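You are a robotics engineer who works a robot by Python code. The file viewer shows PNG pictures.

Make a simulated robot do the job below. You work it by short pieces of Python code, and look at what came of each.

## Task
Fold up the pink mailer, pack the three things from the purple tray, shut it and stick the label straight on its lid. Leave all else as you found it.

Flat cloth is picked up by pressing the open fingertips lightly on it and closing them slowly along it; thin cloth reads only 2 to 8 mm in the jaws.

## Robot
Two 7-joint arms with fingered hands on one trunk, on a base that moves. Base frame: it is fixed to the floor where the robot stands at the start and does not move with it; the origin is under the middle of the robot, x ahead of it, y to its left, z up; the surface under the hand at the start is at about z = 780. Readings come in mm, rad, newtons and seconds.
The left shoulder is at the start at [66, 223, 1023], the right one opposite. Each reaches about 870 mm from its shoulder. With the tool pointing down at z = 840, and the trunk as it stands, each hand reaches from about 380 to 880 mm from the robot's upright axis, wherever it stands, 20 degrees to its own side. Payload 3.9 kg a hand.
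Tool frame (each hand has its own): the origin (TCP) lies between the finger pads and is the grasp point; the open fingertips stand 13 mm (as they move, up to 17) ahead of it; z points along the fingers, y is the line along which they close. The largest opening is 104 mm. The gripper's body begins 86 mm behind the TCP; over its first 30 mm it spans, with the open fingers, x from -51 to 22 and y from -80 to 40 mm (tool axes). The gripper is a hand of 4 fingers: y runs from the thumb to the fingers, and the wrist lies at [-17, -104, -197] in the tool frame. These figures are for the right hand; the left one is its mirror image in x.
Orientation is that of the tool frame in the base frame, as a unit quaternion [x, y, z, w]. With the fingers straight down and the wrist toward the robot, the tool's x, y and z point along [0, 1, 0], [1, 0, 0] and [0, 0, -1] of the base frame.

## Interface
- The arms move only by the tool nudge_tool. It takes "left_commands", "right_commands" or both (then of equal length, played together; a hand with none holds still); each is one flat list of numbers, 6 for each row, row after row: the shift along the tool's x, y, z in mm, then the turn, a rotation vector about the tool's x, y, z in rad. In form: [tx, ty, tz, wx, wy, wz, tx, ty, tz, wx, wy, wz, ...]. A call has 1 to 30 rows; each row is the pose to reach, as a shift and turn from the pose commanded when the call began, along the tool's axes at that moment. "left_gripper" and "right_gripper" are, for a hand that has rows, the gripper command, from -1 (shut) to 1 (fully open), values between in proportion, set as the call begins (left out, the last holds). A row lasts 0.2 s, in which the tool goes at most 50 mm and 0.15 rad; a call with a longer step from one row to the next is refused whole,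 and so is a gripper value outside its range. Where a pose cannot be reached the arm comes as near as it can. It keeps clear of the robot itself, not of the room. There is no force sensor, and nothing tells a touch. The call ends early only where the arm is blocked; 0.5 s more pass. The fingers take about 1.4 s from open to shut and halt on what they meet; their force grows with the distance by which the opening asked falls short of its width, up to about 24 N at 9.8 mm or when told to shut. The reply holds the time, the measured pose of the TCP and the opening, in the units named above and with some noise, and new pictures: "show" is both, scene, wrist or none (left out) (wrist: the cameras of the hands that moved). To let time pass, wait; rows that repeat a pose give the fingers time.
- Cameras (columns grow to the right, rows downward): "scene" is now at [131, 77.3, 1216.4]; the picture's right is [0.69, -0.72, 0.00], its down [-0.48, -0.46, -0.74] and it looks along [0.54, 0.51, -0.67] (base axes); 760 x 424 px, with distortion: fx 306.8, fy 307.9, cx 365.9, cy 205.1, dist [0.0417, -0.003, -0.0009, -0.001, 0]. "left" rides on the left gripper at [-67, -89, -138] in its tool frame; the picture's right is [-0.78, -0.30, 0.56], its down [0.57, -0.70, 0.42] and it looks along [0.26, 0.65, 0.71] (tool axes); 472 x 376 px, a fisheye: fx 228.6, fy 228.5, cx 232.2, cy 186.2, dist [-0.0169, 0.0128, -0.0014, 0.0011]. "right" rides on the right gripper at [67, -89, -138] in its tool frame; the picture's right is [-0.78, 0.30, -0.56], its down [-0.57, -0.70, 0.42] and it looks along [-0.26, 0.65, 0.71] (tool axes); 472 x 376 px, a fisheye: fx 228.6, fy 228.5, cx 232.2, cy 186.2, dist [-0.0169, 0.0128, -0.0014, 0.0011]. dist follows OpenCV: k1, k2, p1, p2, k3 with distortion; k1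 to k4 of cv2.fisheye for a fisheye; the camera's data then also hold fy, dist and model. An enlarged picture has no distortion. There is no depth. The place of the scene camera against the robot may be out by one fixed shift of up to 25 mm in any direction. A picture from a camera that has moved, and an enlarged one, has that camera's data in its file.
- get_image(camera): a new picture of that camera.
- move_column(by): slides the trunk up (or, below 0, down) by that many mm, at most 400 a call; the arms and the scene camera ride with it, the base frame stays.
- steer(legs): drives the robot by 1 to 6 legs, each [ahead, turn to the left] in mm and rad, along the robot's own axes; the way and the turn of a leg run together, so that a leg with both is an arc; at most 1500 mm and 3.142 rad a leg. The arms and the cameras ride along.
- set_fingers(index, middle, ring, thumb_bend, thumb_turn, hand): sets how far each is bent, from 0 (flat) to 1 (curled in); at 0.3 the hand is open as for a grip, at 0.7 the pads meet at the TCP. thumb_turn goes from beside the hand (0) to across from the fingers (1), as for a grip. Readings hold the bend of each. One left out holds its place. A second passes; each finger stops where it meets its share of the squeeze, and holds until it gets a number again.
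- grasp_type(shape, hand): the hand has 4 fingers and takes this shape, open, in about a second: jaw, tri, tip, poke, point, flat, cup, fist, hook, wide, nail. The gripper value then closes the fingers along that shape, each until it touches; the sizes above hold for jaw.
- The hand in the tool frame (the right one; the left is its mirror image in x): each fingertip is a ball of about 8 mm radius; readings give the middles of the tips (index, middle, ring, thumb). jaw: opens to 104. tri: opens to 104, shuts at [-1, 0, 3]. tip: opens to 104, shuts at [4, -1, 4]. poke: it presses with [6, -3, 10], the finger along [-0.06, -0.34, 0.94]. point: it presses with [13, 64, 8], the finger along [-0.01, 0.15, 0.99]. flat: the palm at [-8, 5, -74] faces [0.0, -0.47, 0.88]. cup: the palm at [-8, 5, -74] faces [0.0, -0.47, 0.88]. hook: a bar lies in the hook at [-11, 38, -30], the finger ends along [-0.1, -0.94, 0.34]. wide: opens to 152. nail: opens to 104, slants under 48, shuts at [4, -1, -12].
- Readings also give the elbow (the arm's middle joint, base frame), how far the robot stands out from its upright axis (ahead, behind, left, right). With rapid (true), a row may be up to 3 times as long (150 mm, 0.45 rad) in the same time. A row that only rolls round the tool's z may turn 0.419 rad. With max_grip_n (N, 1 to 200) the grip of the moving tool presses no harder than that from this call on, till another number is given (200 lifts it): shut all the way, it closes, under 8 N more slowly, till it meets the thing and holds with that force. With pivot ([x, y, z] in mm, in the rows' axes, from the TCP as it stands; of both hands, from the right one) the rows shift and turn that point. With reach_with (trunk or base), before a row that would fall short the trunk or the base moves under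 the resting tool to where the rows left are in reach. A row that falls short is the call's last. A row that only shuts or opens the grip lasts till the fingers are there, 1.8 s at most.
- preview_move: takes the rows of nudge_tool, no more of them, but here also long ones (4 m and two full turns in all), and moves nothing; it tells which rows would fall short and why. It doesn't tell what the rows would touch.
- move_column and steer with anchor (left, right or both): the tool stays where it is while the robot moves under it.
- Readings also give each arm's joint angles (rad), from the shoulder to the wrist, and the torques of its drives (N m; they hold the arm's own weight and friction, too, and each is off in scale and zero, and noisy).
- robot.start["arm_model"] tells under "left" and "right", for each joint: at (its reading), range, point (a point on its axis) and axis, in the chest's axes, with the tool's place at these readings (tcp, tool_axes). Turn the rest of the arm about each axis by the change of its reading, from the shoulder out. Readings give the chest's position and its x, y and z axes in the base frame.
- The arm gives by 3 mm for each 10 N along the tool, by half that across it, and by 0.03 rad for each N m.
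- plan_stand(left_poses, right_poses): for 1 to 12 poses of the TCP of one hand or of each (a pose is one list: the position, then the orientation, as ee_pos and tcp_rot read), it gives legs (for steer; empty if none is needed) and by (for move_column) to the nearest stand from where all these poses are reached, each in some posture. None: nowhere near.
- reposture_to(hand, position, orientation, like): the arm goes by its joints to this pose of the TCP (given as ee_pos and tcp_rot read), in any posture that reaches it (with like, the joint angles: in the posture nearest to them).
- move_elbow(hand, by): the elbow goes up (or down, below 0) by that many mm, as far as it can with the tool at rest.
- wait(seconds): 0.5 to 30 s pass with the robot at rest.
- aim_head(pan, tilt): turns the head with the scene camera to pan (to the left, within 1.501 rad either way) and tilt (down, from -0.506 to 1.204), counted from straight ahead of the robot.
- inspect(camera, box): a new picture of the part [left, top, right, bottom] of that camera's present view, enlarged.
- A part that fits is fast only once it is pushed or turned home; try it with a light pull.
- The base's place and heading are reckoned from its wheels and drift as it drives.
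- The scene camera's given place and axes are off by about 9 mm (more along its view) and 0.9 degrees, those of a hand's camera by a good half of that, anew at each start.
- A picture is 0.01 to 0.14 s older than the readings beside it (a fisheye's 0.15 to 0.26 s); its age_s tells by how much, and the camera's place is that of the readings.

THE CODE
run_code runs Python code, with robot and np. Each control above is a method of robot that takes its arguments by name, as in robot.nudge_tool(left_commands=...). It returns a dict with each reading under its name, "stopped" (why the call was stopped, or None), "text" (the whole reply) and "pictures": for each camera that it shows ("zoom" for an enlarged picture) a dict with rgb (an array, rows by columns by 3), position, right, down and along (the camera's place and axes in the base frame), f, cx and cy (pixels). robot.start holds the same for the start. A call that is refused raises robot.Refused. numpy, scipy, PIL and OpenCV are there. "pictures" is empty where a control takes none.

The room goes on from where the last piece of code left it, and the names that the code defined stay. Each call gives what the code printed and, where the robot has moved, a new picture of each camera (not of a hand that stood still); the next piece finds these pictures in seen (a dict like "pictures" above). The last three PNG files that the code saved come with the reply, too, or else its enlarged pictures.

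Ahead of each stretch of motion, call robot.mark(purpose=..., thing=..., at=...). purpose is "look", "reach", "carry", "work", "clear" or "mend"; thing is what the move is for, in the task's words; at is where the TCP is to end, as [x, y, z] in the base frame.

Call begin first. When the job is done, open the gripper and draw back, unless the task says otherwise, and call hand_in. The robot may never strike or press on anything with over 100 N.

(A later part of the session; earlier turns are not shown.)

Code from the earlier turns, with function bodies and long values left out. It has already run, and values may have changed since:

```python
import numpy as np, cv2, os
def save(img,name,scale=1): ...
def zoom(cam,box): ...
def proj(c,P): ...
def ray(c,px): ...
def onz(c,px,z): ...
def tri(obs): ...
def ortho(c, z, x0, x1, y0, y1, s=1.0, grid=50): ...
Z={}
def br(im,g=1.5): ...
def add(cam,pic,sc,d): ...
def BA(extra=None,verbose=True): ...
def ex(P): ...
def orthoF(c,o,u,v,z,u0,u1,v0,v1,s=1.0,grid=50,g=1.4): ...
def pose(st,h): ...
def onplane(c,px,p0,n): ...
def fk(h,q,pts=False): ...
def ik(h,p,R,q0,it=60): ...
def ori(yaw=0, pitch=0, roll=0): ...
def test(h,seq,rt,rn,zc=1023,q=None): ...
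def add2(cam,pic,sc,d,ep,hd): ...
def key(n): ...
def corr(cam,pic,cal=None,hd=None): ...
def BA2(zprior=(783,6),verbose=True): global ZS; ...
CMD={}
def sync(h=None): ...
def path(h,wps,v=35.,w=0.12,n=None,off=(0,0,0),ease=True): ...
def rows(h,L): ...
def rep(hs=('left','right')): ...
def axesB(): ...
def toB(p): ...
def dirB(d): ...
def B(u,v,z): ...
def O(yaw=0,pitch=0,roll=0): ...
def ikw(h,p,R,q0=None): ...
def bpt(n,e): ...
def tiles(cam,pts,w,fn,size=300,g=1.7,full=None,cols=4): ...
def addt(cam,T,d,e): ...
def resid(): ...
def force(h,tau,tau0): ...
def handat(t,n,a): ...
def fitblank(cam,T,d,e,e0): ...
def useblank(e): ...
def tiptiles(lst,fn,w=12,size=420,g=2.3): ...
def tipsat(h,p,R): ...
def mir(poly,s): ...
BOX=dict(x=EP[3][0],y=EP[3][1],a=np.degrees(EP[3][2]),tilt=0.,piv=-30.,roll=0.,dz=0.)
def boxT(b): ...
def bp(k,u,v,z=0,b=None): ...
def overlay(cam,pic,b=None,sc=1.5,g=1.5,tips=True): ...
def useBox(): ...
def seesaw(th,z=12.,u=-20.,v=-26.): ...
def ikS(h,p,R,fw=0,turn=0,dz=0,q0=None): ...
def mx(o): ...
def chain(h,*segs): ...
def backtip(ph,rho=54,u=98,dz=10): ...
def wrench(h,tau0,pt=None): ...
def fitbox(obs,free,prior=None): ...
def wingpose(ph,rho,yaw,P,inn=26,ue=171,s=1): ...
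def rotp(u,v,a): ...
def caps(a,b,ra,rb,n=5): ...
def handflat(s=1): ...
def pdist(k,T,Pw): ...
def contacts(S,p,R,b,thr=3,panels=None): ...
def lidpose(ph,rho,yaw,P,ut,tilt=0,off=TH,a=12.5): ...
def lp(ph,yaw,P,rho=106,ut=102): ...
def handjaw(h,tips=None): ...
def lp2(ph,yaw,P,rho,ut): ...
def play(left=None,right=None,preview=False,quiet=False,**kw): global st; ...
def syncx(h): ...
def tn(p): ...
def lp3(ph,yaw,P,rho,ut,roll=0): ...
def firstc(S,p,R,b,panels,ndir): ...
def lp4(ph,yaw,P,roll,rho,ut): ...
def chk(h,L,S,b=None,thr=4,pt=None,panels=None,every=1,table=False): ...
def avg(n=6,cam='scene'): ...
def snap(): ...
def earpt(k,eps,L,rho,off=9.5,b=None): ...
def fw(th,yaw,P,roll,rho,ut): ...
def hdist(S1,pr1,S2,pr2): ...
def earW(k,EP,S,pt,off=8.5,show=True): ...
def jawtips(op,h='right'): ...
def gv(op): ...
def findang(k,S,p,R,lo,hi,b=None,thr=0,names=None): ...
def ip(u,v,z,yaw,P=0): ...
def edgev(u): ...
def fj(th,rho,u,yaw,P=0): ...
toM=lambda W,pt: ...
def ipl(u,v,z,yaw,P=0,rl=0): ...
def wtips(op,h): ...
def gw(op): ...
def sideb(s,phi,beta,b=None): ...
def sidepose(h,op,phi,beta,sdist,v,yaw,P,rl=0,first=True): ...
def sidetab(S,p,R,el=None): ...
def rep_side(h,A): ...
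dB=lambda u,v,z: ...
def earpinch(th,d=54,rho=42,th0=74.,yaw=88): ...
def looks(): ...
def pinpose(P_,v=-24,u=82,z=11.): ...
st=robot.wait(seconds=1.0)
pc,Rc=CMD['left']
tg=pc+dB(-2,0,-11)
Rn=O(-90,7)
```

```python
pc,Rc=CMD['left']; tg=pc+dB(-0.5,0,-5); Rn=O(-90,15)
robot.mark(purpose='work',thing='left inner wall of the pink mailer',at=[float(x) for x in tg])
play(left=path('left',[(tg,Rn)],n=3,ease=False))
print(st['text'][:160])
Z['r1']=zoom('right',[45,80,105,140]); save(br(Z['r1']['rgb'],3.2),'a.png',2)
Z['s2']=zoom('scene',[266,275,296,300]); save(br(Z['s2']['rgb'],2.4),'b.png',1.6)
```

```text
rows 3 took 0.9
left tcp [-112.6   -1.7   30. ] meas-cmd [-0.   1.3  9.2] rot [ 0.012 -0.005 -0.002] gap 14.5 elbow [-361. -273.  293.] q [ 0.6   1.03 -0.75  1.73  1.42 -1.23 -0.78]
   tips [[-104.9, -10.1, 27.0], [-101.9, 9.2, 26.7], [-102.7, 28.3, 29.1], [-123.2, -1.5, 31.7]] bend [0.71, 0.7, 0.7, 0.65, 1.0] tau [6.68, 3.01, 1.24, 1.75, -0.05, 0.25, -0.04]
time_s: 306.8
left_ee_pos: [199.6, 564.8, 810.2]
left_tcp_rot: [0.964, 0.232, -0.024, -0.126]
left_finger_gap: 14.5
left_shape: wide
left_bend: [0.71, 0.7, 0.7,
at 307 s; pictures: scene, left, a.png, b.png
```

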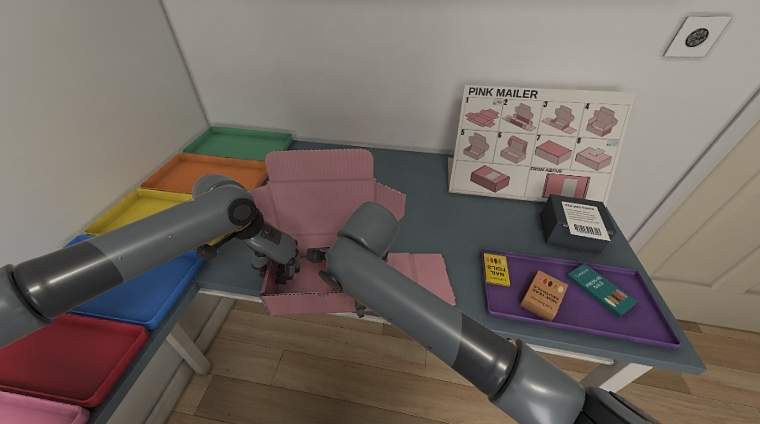

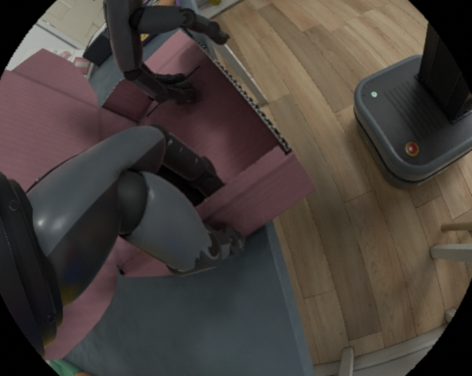

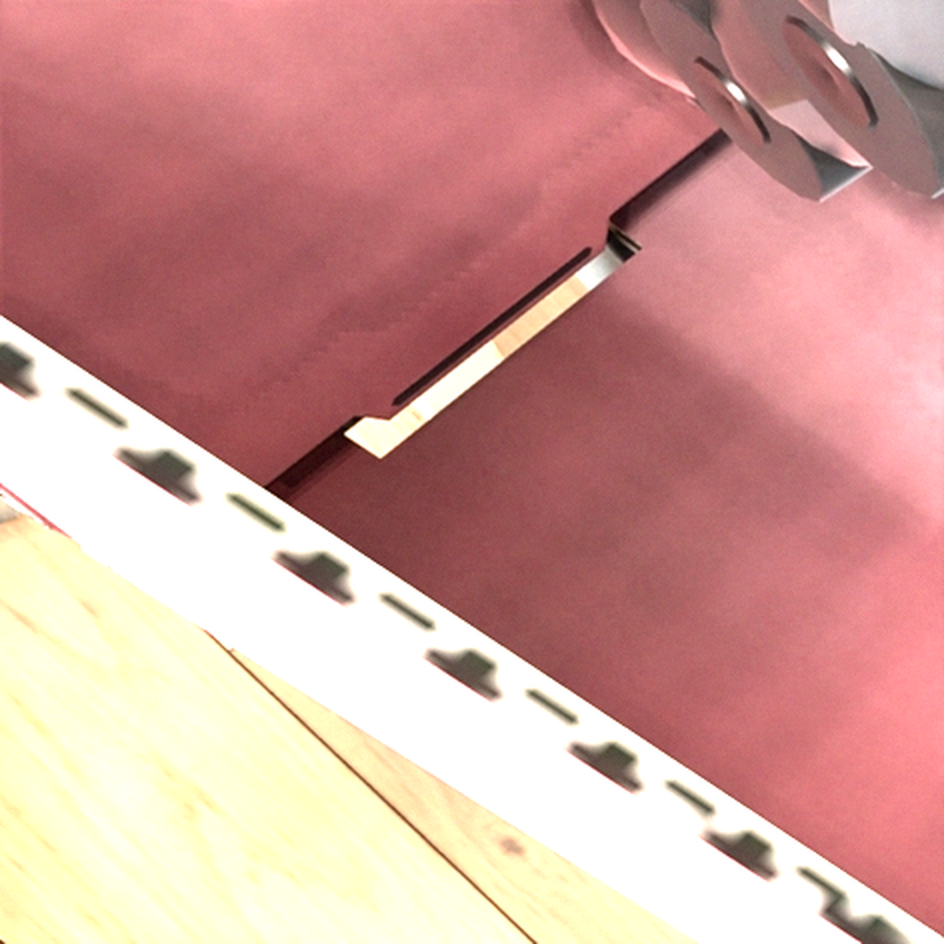

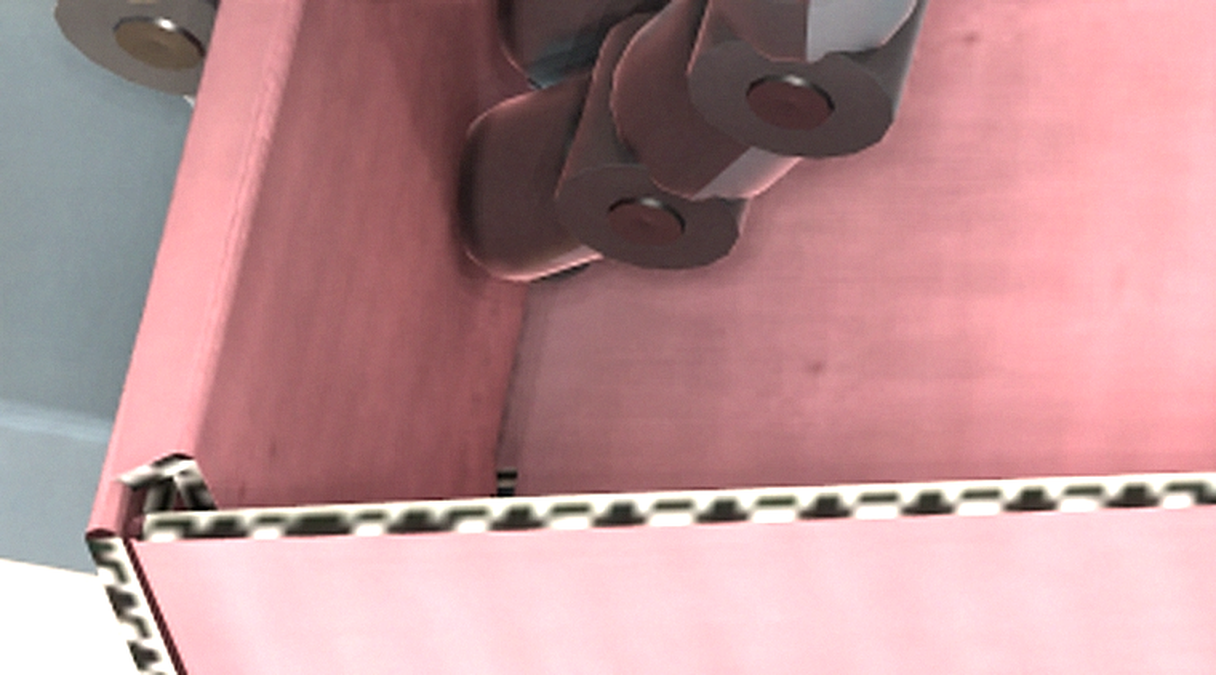

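```python
PK=np.array([6,-3,10.]); PKc=PK-8*np.array([-0.06,-0.34,0.94])
def handpoke(h):
    s=1 if h=='right' else -1; S=[]
    S+=[('index',p,r) for p,r in caps((14,29,-80),(11,24,-38),11,10)+caps((11,24,-38),PKc,10,8)]
    for nm,x in (('middle',-11),('ring',-35)):
        S+=[(nm,p,r) for p,r in caps((x,31,-80),(x,31,-35),11,11)+caps((x,31,-35),(x,2,-22),11,10)+caps((x,2,-22),(x,-8,-45),10,9)]
    S+=[('thumb',p,r) for p,r in caps((5,-31,-96),(5,-42,-55),14,13)+caps((5,-42,-55),(0,-20,-25),13,10)]
    for x in [10,-11,-33]: S+=[('palm',p,r) for p,r in caps((x,18,-88),(x*0.6-5,-40,-120),14,18,6)]
    S+=[('flange',np.array([-17,-56,-135.]),40),('cam',np.array([67,-98,-150.]),20),('wrist',np.array([-17,-104,-197.]),58)]
    return [(n,np.array(p)*[s,1,1],r) for n,p,r in S]
SPK=handpoke('right'); SL=handjaw('left'); PLn=pose(st,'left')
for yaw,P_,v_ in [(0,-42,-38),(15,-42,-38),(25,-42,-40),(15,-35,-42),(0,-35,-40)]:
    R=O(yaw,P_); p=B(-109,v_,83+8)-R@PKc; q,e,er,el=ikw('right',p,R)
    print(yaw,P_,v_,hdist(SPK,(p,R),SL,PLn),'e%.0f'%e,np.round(q,2),np.round(toB(el)),{k[0]+'-'+k[1]:v[0] for k,v in contacts(SPK,p,R,BOX,10).items()})
print(wrench('left',[13.9,5.65,5.73,4.88,-0.1,0.25,0.03]),edgev(-113))
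print(np.round(toB(bp('iL',-199,-38,-3)),1),np.round(toB(bp('tL',-199,-38,-3)),1),np.round(toB(bp('tL',-191.8,-38,-3)),1))
```

```text
0 -42 -38 (6, 'middle', 'palm') e0 [ 0.6  -0.07 -1.34  1.29 -0.85 -1.24  1.61] [ 231. -381.  167.] {'index-oL': 8.9, 'index-tL': 1.1, 'index-iL': 2.1, 'thumb-tL': 8.7, 'thumb-iL': 8.5}
15 -42 -38 (2, 'middle', 'palm') e0 [ 0.57  0.08 -1.29  1.44 -0.83 -0.93  1.53] [ 277. -385.  162.] {'index-oL': 8.9, 'index-tL': 1.1, 'index-iL': 2.1}
25 -42 -40 (-2, 'ring', 'palm') e0 [ 0.53  0.15 -1.23  1.49 -0.81 -0.69  1.44] [ 297. -395.  157.] {'index-oL': 8.9, 'index-tL': 1.1, 'index-iL': 2.1}
15 -35 -42 (0, 'middle', 'palm') e0 [ 0.63  0.09 -1.31  1.5  -0.6  -1.02  1.41] [ 278. -370.  172.] {'index-oL': 8.9, 'index-tL': 1.1, 'index-iL': 2.1}
0 -35 -40 (2, 'middle', 'palm') e0 [ 0.66 -0.06 -1.34  1.36 -0.65 -1.3   1.53] [ 234. -367.  177.] {'index-oL': 8.9, 'index-tL': 1.1, 'index-iL': 2.1}
[  1.7   3.9 -18.4] -23.990144058975783
[-109.   -38.    80.9] [-113.6  -38.    83.1] [-119.6  -38.    79.2]
at 307 s; pictures: none, as the robot has not moved
```

```python
LA=path('right',[(B(70,-62,42),O(0,8)),(B(62,-68,80),O(2,-2)),(B(40,-74,112),O(5,-14))],v=30,w=0.13)
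chk('right',LA,handjaw('right'),thr=2)
robot.mark(purpose='reach',thing='top of the left side wall of the pink mailer',at=[float(x) for x in B(-104,-42,90)])
play(right=LA,quiet=True)
st=robot.grasp_type(shape='poke',hand='right'); rep(); print(st['right_fingertips'])
Z['s1']=zoom('scene',[240,270,300,330]); save(overlay('scene',Z['s1'],sc=1.6,g=2),'b.png')
```

```text
0 [ 71 -59  27] e0 q4 1.67 el [ 373 -302  276] {'index-floor': 0.3, 'middle-floor': 0.4}
1 [ 71 -61  36] e0 q4 1.77 el [ 388 -301  292] {}
2 [ 68 -64  55] e0 q4 1.87 el [ 398 -310  285] {}
3 [ 61 -69  83] e0 q4 1.96 el [ 403 -320  274] {}
4 [ 51 -72 101] e0 q4 2.00 el [ 398 -335  248] {}
5 [ 40 -74 112] e0 q4 2.00 el [ 382 -358  213] {}
left tcp [-112.5   -1.5   29.8] meas-cmd [0.1 1.5 9. ] rot [ 0.012 -0.005 -0.002] gap 14.4 elbow [-363. -272.  290.] q [ 0.6   1.03 -0.74  1.74  1.42 -1.23 -0.77]
   tips [[-104.8, -9.9, 26.8], [-101.8, 9.4, 26.5], [-102.6, 28.5, 28.9], [-123.1, -1.3, 31.5]] bend [0.71, 0.7, 0.7, 0.65, 1.0] tau [6.8, 2.95, 1.45, 0.78, -0.34, 0.35, -0.15]
right tcp [ 38.5 -72.2 112.1] meas-cmd [-1.5  1.8  0.1] rot [ 0.002 -0.001 -0.006] gap 0.0 elbow [ 359. -378.  177.] q [ 0.6   0.37 -1.14  1.98 -0.1  -1.42  1.14]
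   tips [[33.5, -78.3, 109.6], [51.1, -84.0, 150.8], [69.7, -88.1, 159.0], [20.3, -80.0, 146.1]] bend [0.73, 0.9, 0.92, 1.0, 0.85] tau [10.41, -2.6, 5.02, 6.4, -1.31, 0.38, 0.15]
[[5.5, -6.1, 1.0], [-11.6, -3.0, -40.6], [-29.9, -6.4, -49.9], [18.7, 2.2, -34.5]]
at 311 s; pictures: scene, right, b.png
```

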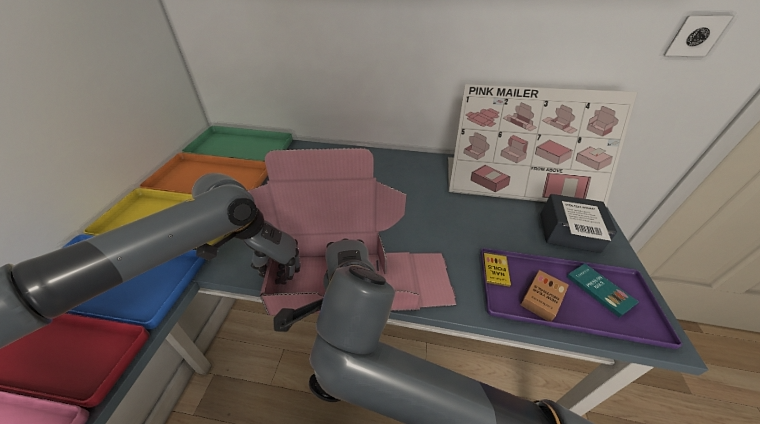

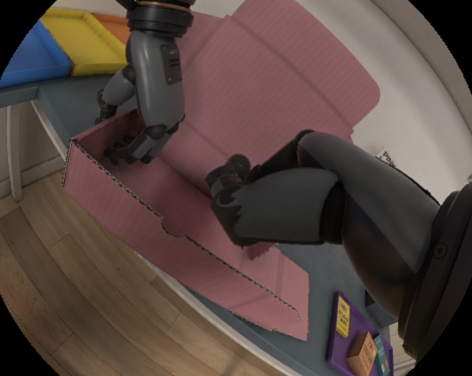

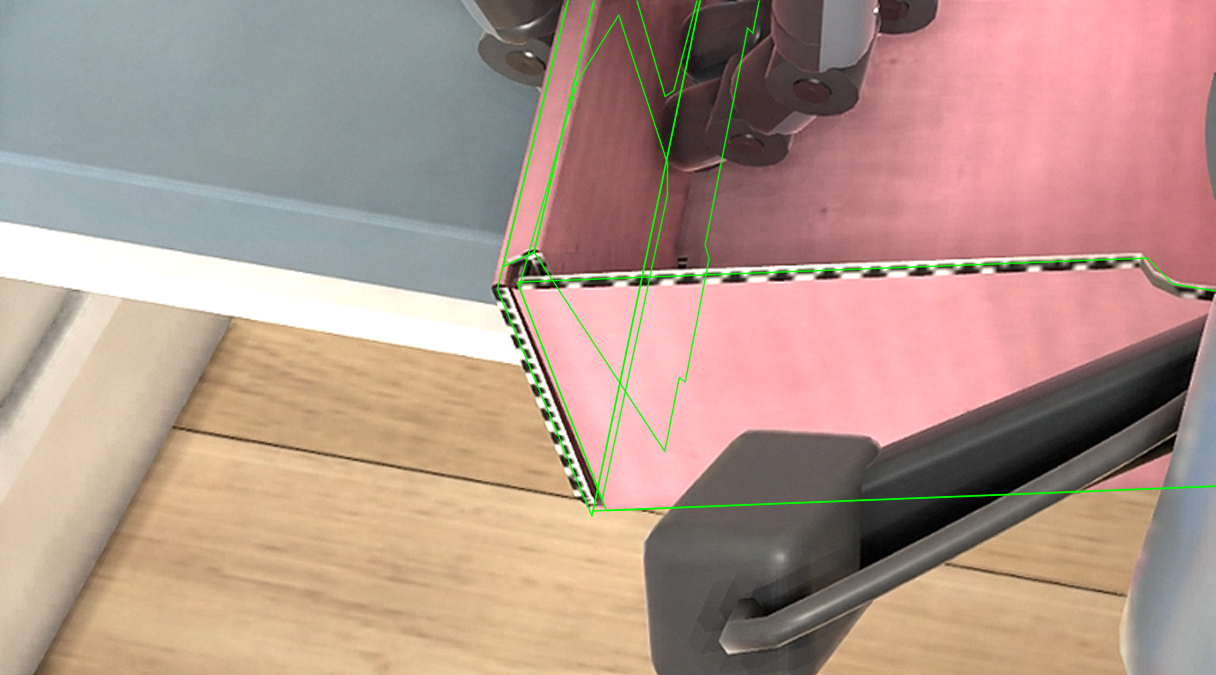

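```python
PKc=np.array(st['right_fingertips'][0]); SPK=handpoke('right')
Rp_=O(10,-45)
LA=chain('right',([(B(-40,-70,112),O(8,-32)),(B(-100,-50,104),Rp_),(B(-110,-42,95),Rp_)],dict(v=34,w=0.12,off=PKc)),([(B(-110,-42,78),Rp_)],dict(n=3,off=PKc,ease=False)))
SL=handjaw('left'); PLn=pose(st,'left')
print([hdist(SPK,x,SL,PLn)[0] for x in LA])
play(right=LA,preview=True)
robot.mark(purpose='work',thing='top of the left side wall of the pink mailer',at=[float(x) for x in LA[-1][0]])
play(right=LA); rep(['left']); print(st['text'][:200])
Z['r1']=zoom('right',[120,120,300,300]); save(br(Z['r1']['rgb'],2.4),'a.png',2)
Z['s2']=zoom('scene',[256,270,306,320]); save(br(Z['s2']['rgb'],2.4),'b.png',1.6)
Z['l1']=zoom('left',[200,100,340,240]); save(br(Z['l1']['rgb'],2.2),'c.png',2)
```

```text
[81, 63, 44, 29, 22, 6, 5, 3, 2]
9 rows; every row is in reach
rows 9 took 2.3
right tcp [-104.5  -36.7   86.7] meas-cmd [0.7 0.8 3.7] rot [ 0.002 -0.    -0.004] gap 0.0 elbow [ 272. -356.  175.] q [ 0.67  0.06 -1.41  1.36 -0.84 -1.1   1.7 ]
   tips [[-110.5, -38.3, 83.3], [-87.3, -69.1, 116.8], [-68.0, -73.5, 119.6], [-109.3, -66.8, 109.6]] bend [0.72, 0.93, 0.95, 1.0, 0.95] tau [7.94, -2.7, 3.38, 3.26, 0.48, 0.37, 0.07]
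left tcp [-112.5   -1.6   29.6] meas-cmd [0.  1.4 8.8] rot [ 0.012 -0.005 -0.004] gap 14.0 elbow [-364. -272.  288.] q [ 0.6   1.03 -0.75  1.74  1.42 -1.23 -0.78]
   tips [[-104.8, -10.0, 26.6], [-101.8, 9.3, 26.3], [-102.6, 28.4, 28.7], [-123.2, -1.4, 31.3]] bend [0.71, 0.7, 0.7, 0.65, 1.0] tau [7.16, 3.45, 1.57, 2.72, 0.29, 0.22, 0.0]
time_s: 313.2
left_ee_pos: [199.7, 564.8, 809.8]
left_tcp_rot: [0.964, 0.231, -0.024, -0.126]
left_finger_gap: 14.0
left_shape: wide
left_bend: [0.71, 0.7, 0.7, 0.65, 1.0]
left_fingertips: [[-8.4, 8.2
at 313 s; pictures: scene, right, a.png, b.png, c.png
```

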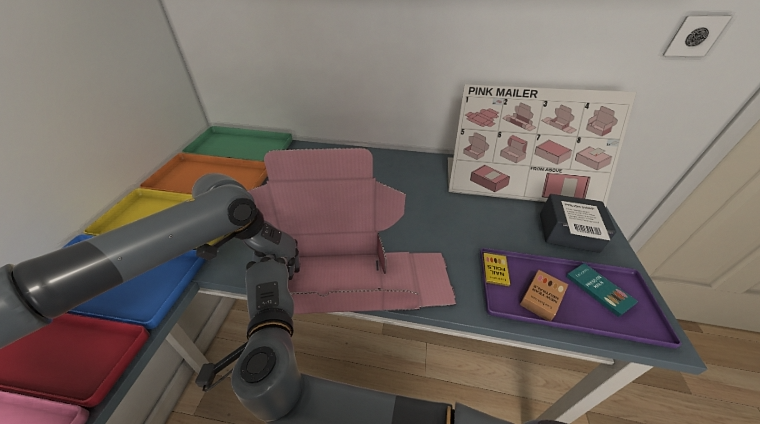

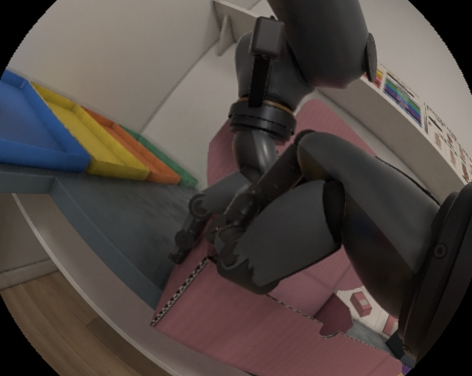

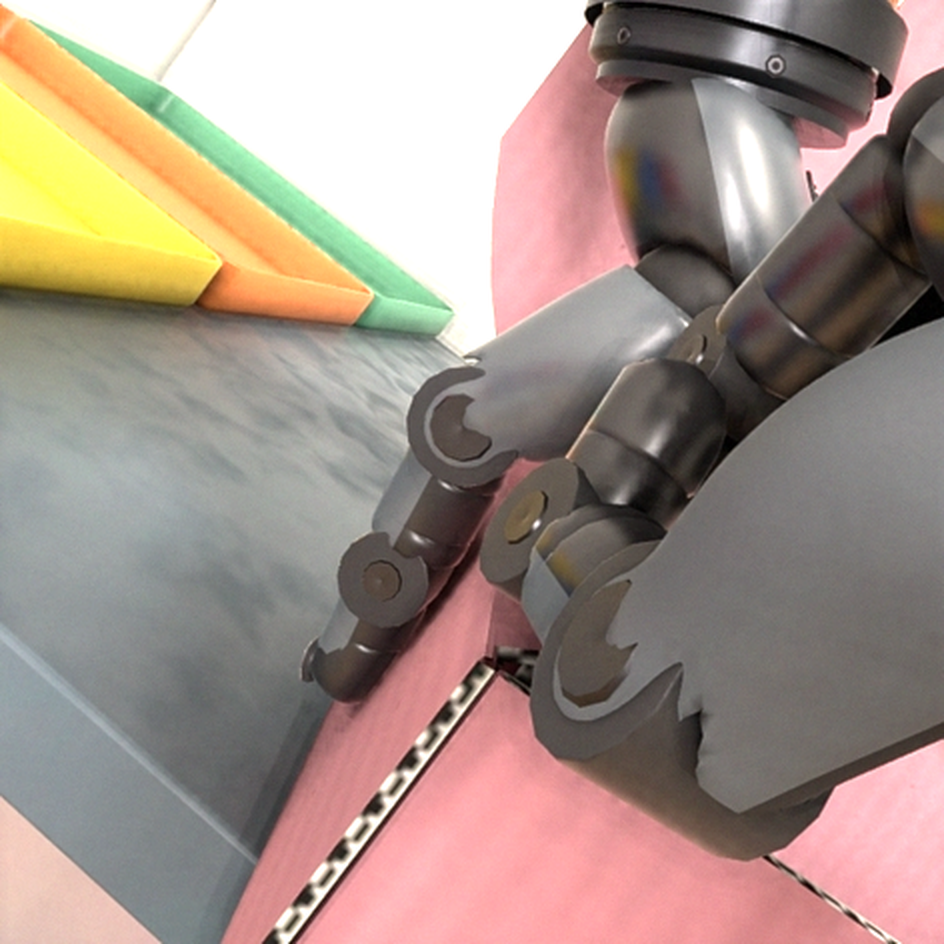

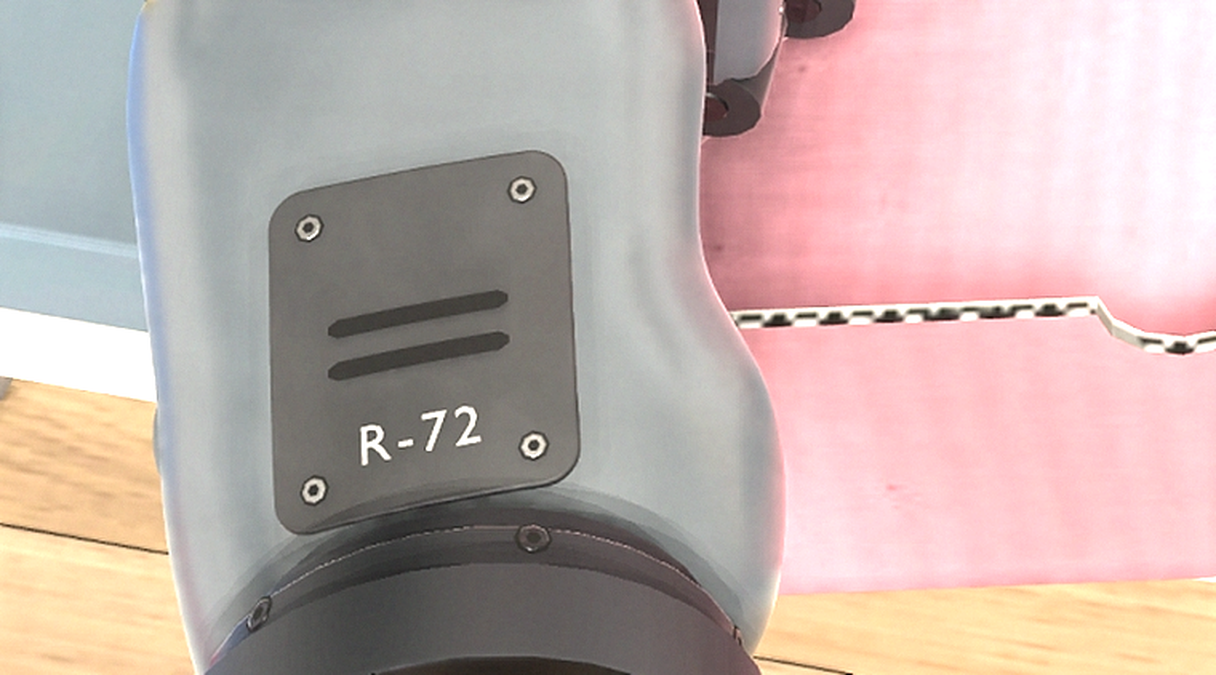

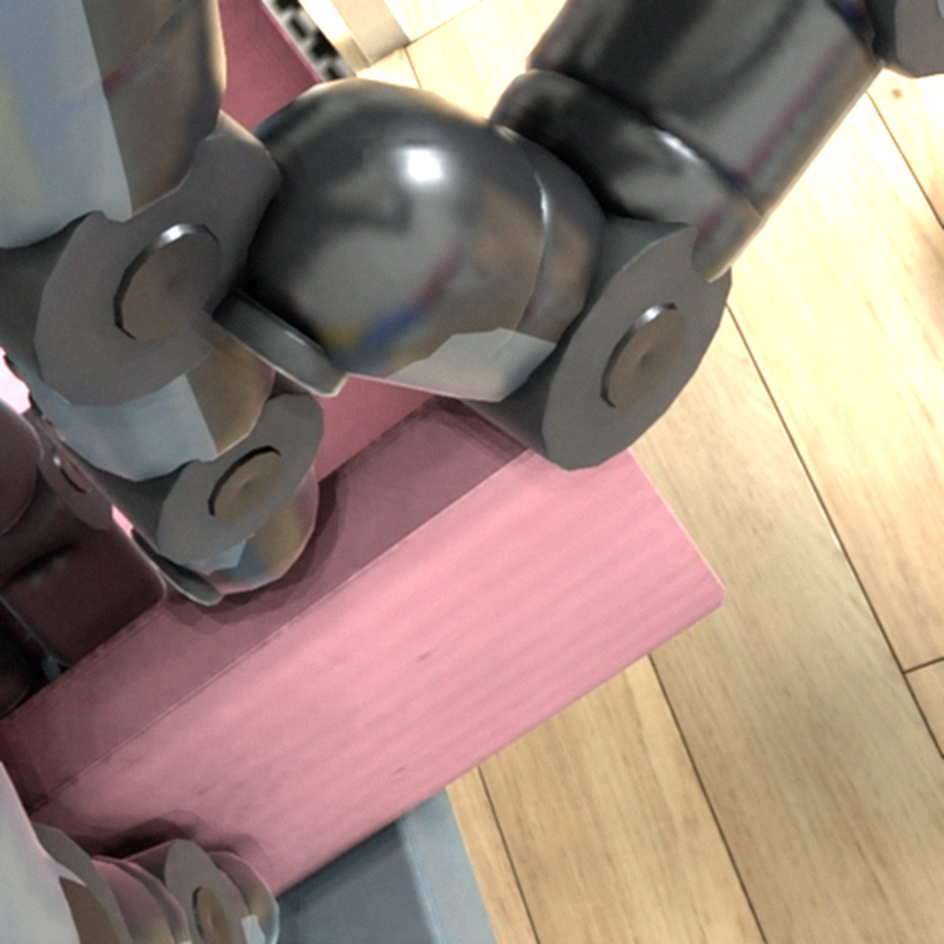

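```python
Z['r0']=zoom('right',[195,240,235,280]); save(br(Z['r0']['rgb'],2.4),'a.png',2)
pc,Rc=CMD['right']; tg=pc+dB(-1,0,-8)
robot.mark(purpose='work',thing='top of the left side wall of the pink mailer',at=[float(x) for x in tg])
play(right=path('right',[(tg,Rc)],n=2,ease=False)); rep(['left']); print(st['text'][:100]); print([k for k in st.keys()][:6])
Z['r1']=zoom('right',[195,240,235,280]); save(br(Z['r1']['rgb'],2.4),'b.png',2)
Z['l1']=zoom('left',[200,100,340,240]); save(br(Z['l1']['rgb'],2.2),'c.png',2)
```

```text
rows 2 took 0.9
right tcp [-108.2  -39.1   79.4] meas-cmd [-2.  -1.6  4.4] rot [ 0.006  0.002 -0.003] gap 0.0 elbow [ 267. -355.  176.] q [ 0.68  0.06 -1.44  1.34 -0.85 -1.1   1.74]
   tips [[-118.5, -28.7, 81.2], [-90.9, -71.6, 109.3], [-71.6, -76.0, 112.1], [-109.3, -69.8, 105.3]] bend [0.64, 0.93, 0.95, 1.0, 1.0] tau [7.38, -2.85, 3.12, 1.89, 0.65, -0.03, 0.05]
left tcp [-112.5   -1.6   29.6] meas-cmd [0.  1.4 8.8] rot [ 0.012 -0.005 -0.004] gap 14.0 elbow [-363. -274.  286.] q [ 0.6   1.03 -0.75  1.73  1.42 -1.23 -0.78]
   tips [[-104.8, -10.0, 26.6], [-101.8, 9.3, 26.3], [-102.6, 28.4, 28.7], [-123.2, -1.4, 31.3]] bend [0.71, 0.7, 0.7, 0.65, 1.0] tau [6.98, 3.79, 1.84, 2.17, 0.08, 0.12, 0.03]
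time_s: 314.1
left_ee_pos: [199.7, 564.8, 809.8]
left_tcp_rot: [0.964, 0.231, -0.024, -0.126]
left_f
['stopped', 'text', 'time_s', 'left_ee_pos', 'left_tcp_rot', 'left_finger_gap']
at 314 s; pictures: scene, right, a.png, b.png, c.png
```

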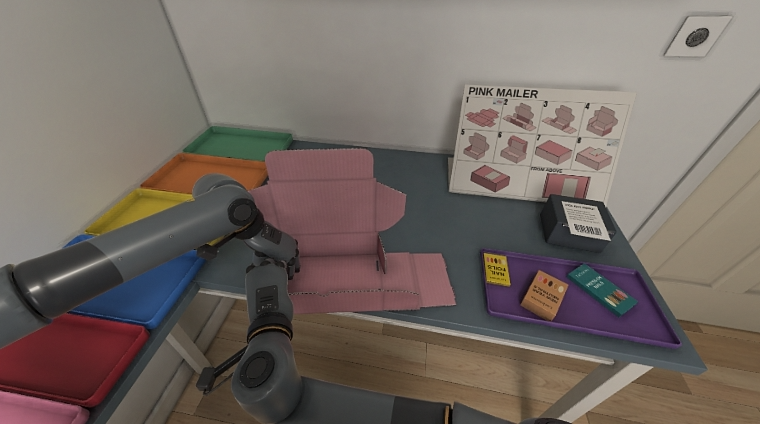

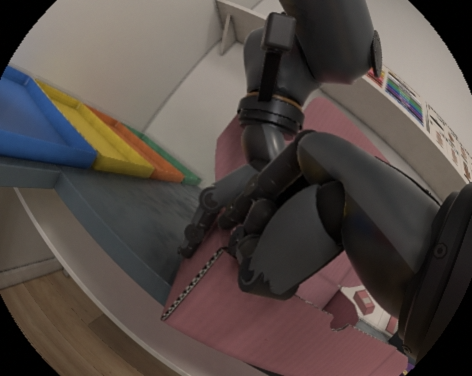

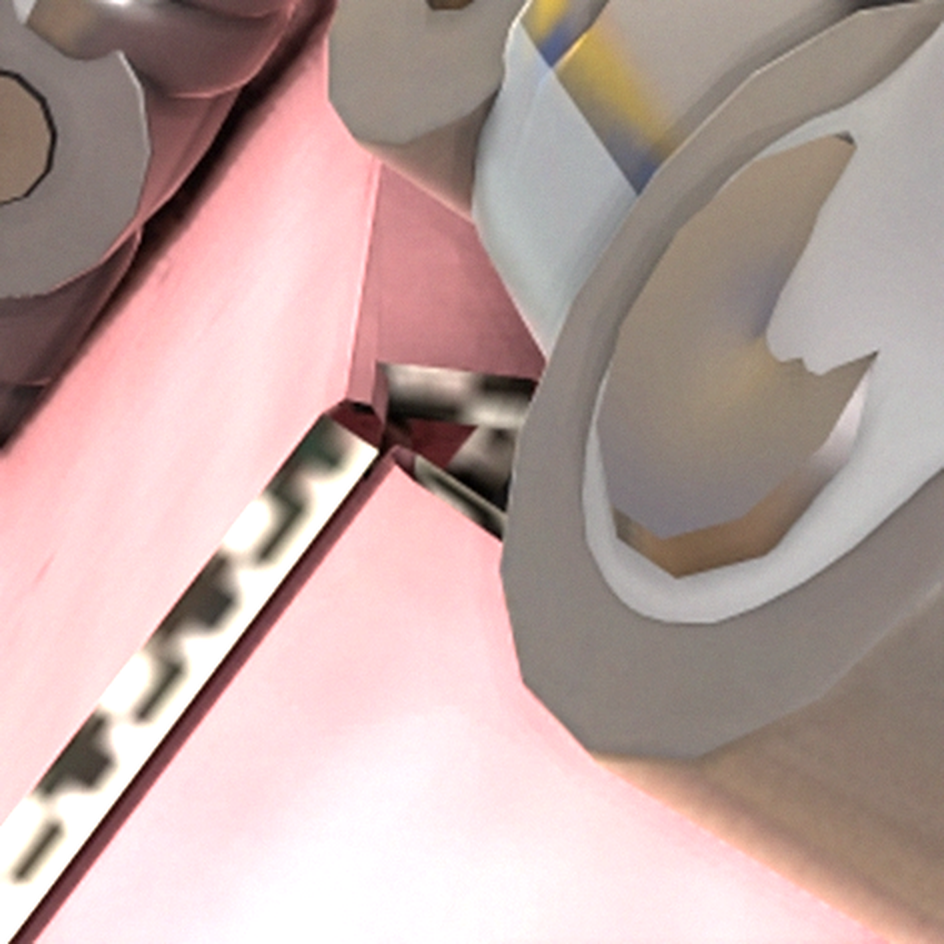

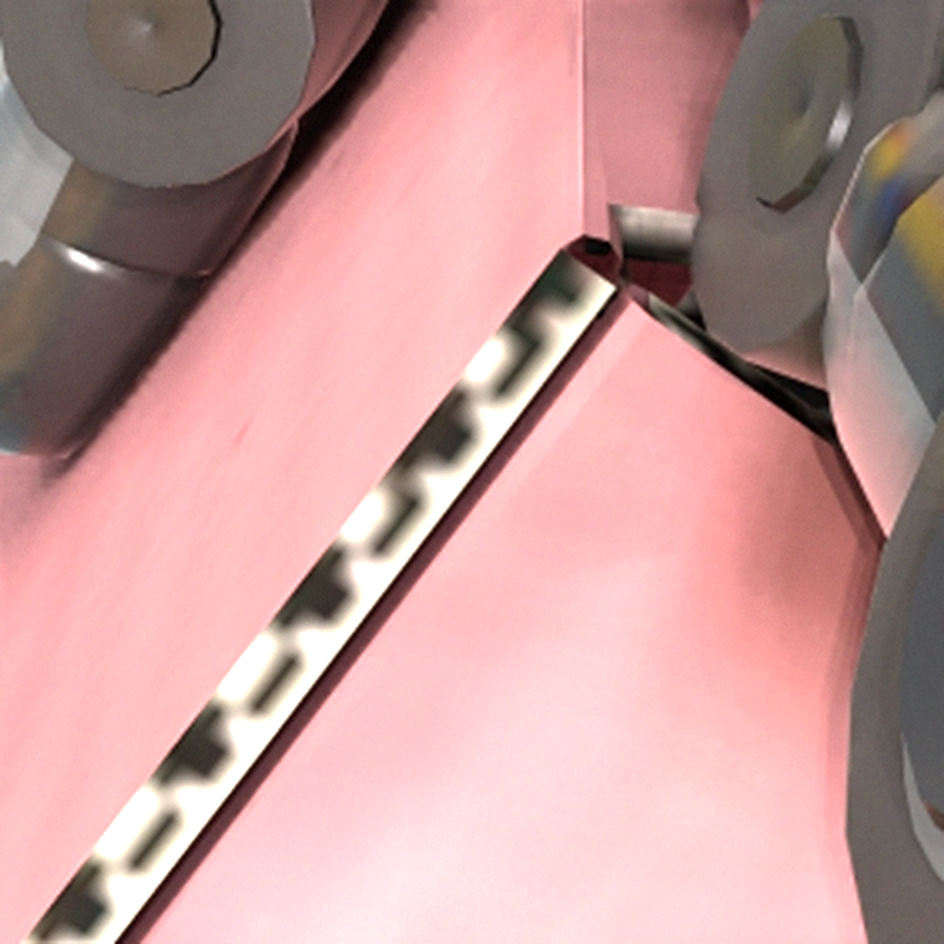

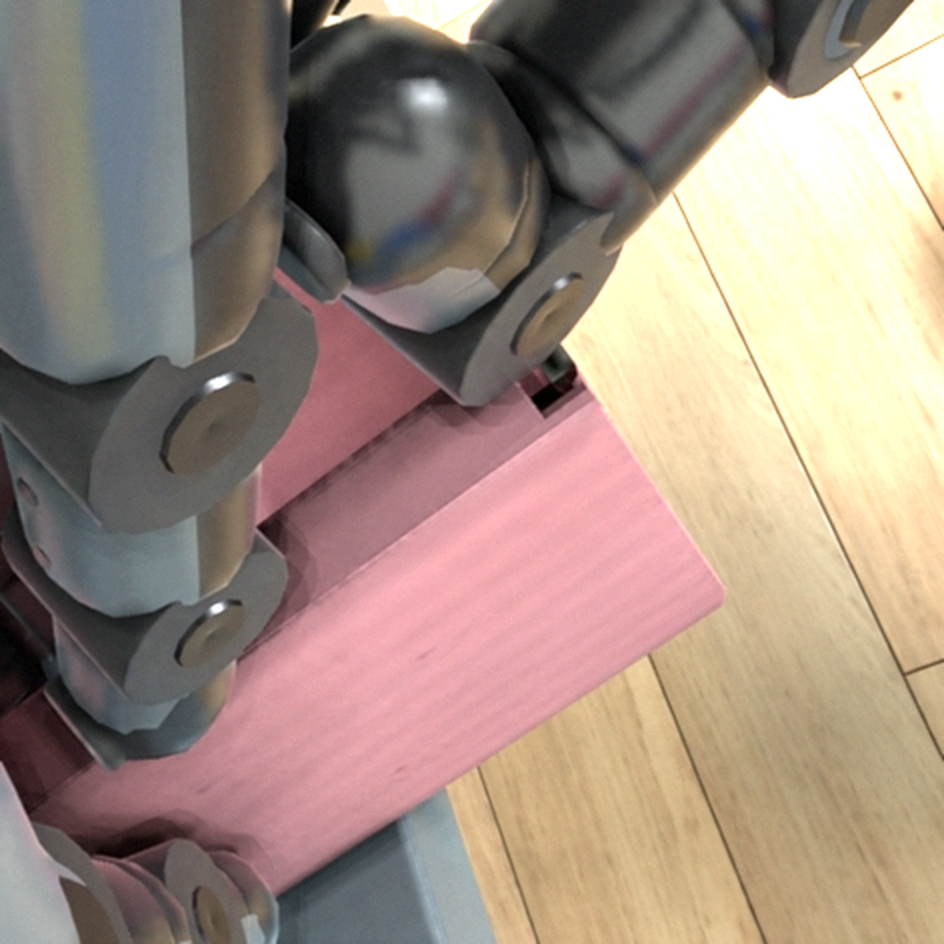

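```python
LA=chain('right',([(B(-109,-43,92),Rp_),(B(-106.5,-41,93),Rp_)],dict(n=3,off=PKc,ease=False)),([(B(-107.5,-41,77),Rp_)],dict(n=3,off=PKc,ease=False)))
robot.mark(purpose='mend',thing='top of the left side wall of the pink mailer',at=[float(x) for x in LA[-1][0]])
play(right=LA)
Z['l1']=zoom('left',[200,100,340,240]); save(br(Z['l1']['rgb'],2.2),'c.png',2)
Z['r0']=zoom('right',[195,240,235,280]); save(br(Z['r0']['rgb'],2.4),'a.png',2)
```

```text
rows 6 took 1.6
right tcp [-101.1  -34.1   83.8] meas-cmd [1.6 2.4 1.8] rot [ 0.001 -0.002 -0.007] gap 0.0 elbow [ 272. -358.  176.] q [ 0.68  0.07 -1.42  1.36 -0.84 -1.1   1.71]
   tips [[-108.5, -32.0, 82.5], [-84.0, -66.5, 113.9], [-64.7, -71.0, 116.8], [-103.3, -65.6, 108.9]] bend [0.7, 0.93, 0.95, 1.0, 1.0] tau [7.64, -4.61, 2.66, 4.22, -0.03, 0.57, 0.18]
at 316 s; pictures: scene, right, c.png, a.png
```

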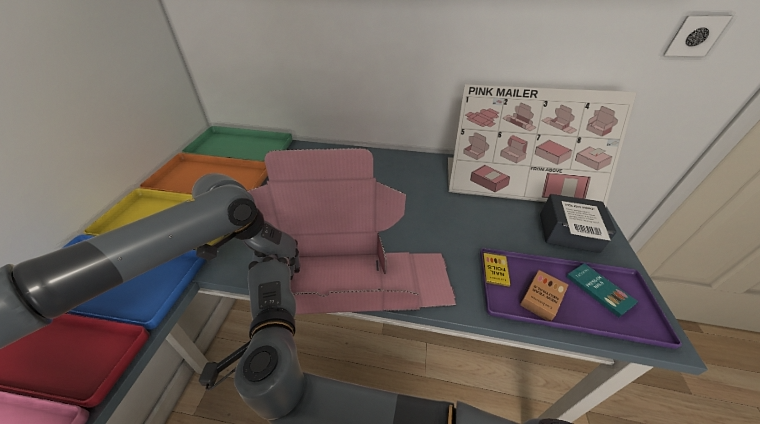

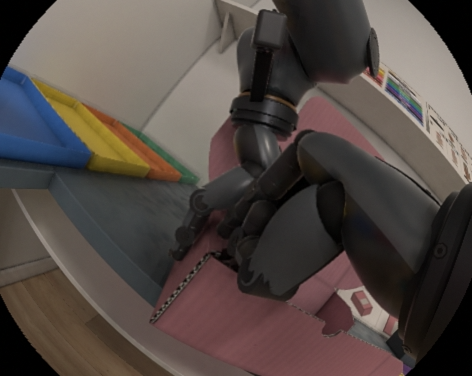

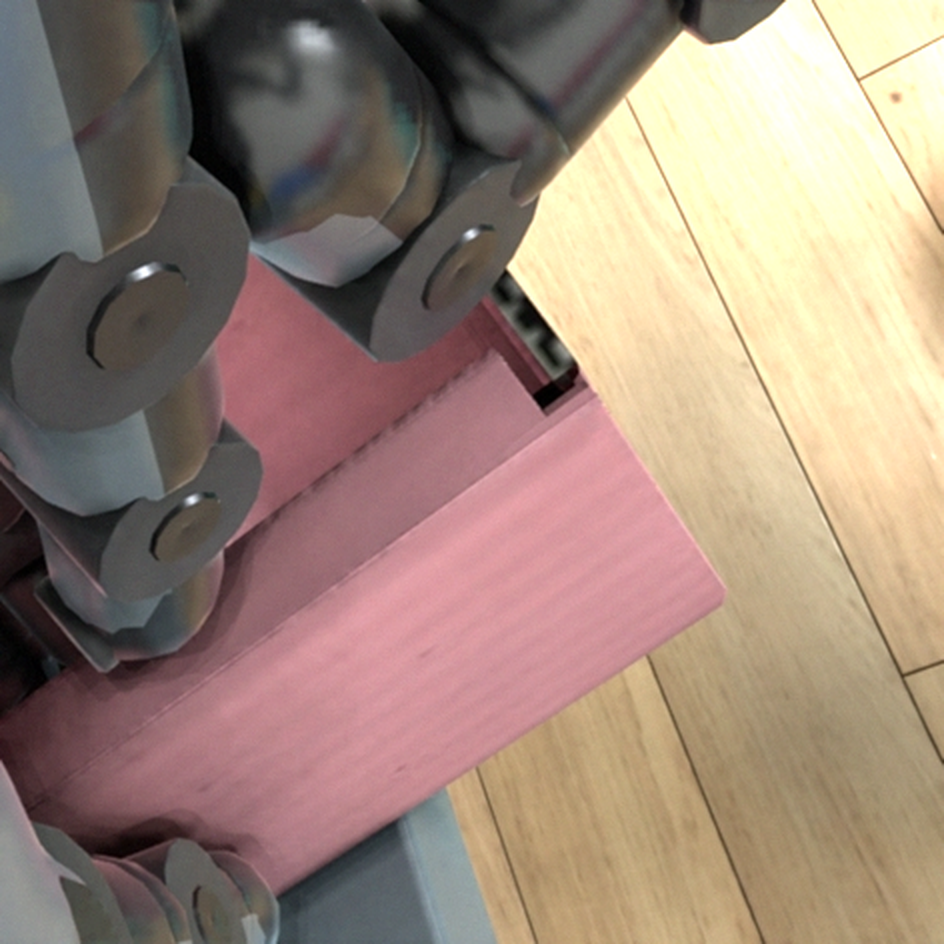

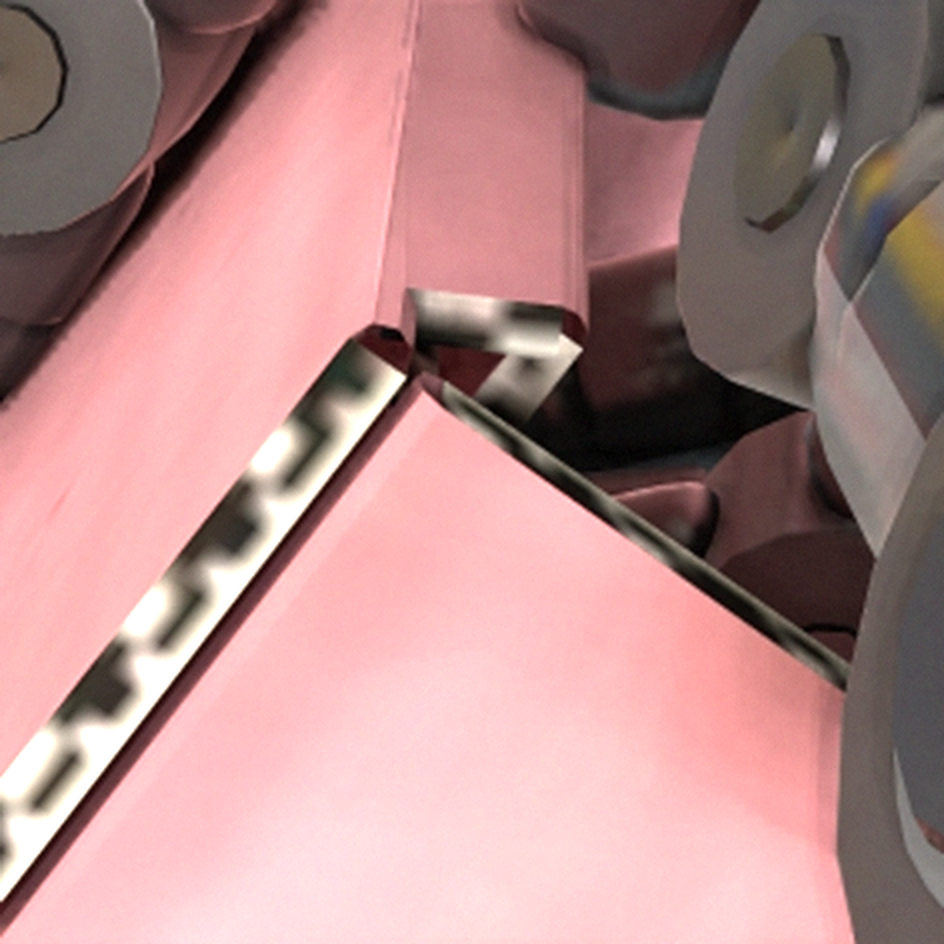

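```python
pc,Rc=CMD['left']; pr,Rr=CMD['right']
robot.mark(purpose='work',thing='left inner wall of the pink mailer',at=[float(x) for x in pc+dB(0,0,2)])
play(left=[(pc+dB(0,0,2),Rc)]*4,left_gripper=-1,max_grip_n=7)
play(right=[(pr+dB(0,1,-3),Rr)]*2); rep(['left']); print(st['text'][:100])
Z['l1']=zoom('left',[200,100,340,240]); save(br(Z['l1']['rgb'],2.2),'c.png',2)
Z['r0']=zoom('right',[195,240,235,280]); save(br(Z['r0']['rgb'],2.4),'a.png',2)
```

```text
rows 4 took 1.2
left tcp [-112.3   -1.7   24.7] meas-cmd [0.3 1.3 1.9] rot [ 0.005  0.001 -0.001] gap 16.1 elbow [-359. -272.  288.] q [ 0.6   1.03 -0.75  1.73  1.41 -1.23 -0.78]
   tips [[-101.6, -9.4, 19.2], [-100.3, 9.2, 18.5], [-101.2, 27.4, 21.9], [-124.2, -1.9, 27.5]] bend [0.7, 0.67, 0.68, 0.65, 1.0] tau [12.47, 4.14, 4.63, 4.13, -0.08, 0.3, 0.07]
rows 2 took 0.9
right tcp [-101.2  -34.9   85.3] meas-cmd [1.5 0.6 6.3] rot [ 0.007  0.001 -0.005] gap 0.0 elbow [ 271. -358.  174.] q [ 0.67  0.07 -1.42  1.36 -0.85 -1.09  1.72]
   tips [[-109.2, -32.2, 84.3], [-83.9, -67.5, 115.2], [-64.6, -71.9, 118.0], [-102.8, -66.1, 110.8]] bend [0.71, 0.93, 0.95, 1.0, 1.0] tau [6.76, -3.1, 1.85, 2.68, 0.92, 0.56, 0.01]
left tcp [-112.    -2.1   24.3] meas-cmd [0.5 0.9 1.5] rot [ 0.005  0.001 -0.001] gap 12.1 elbow [-362. -272.  288.] q [ 0.6   1.03 -0.75  1.73  1.41 -1.23 -0.78]
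   tips [[-103.1, -9.9, 19.1], [-101.1, 9.0, 18.3], [-102.4, 28.1, 22.2], [-124.0, -1.7, 25.2]] bend [0.69, 0.67, 0.68, 0.66, 1.0] tau [12.88, 5.06, 5.13, 4.76, 0.05, 0.13, 0.06]
time_s: 317.8
left_ee_pos: [199.5, 564.1, 804.5]
left_tcp_rot: [0.964, 0.232, -0.028, -0.128]
left_f
at 318 s; pictures: scene, left, c.png, a.png
```

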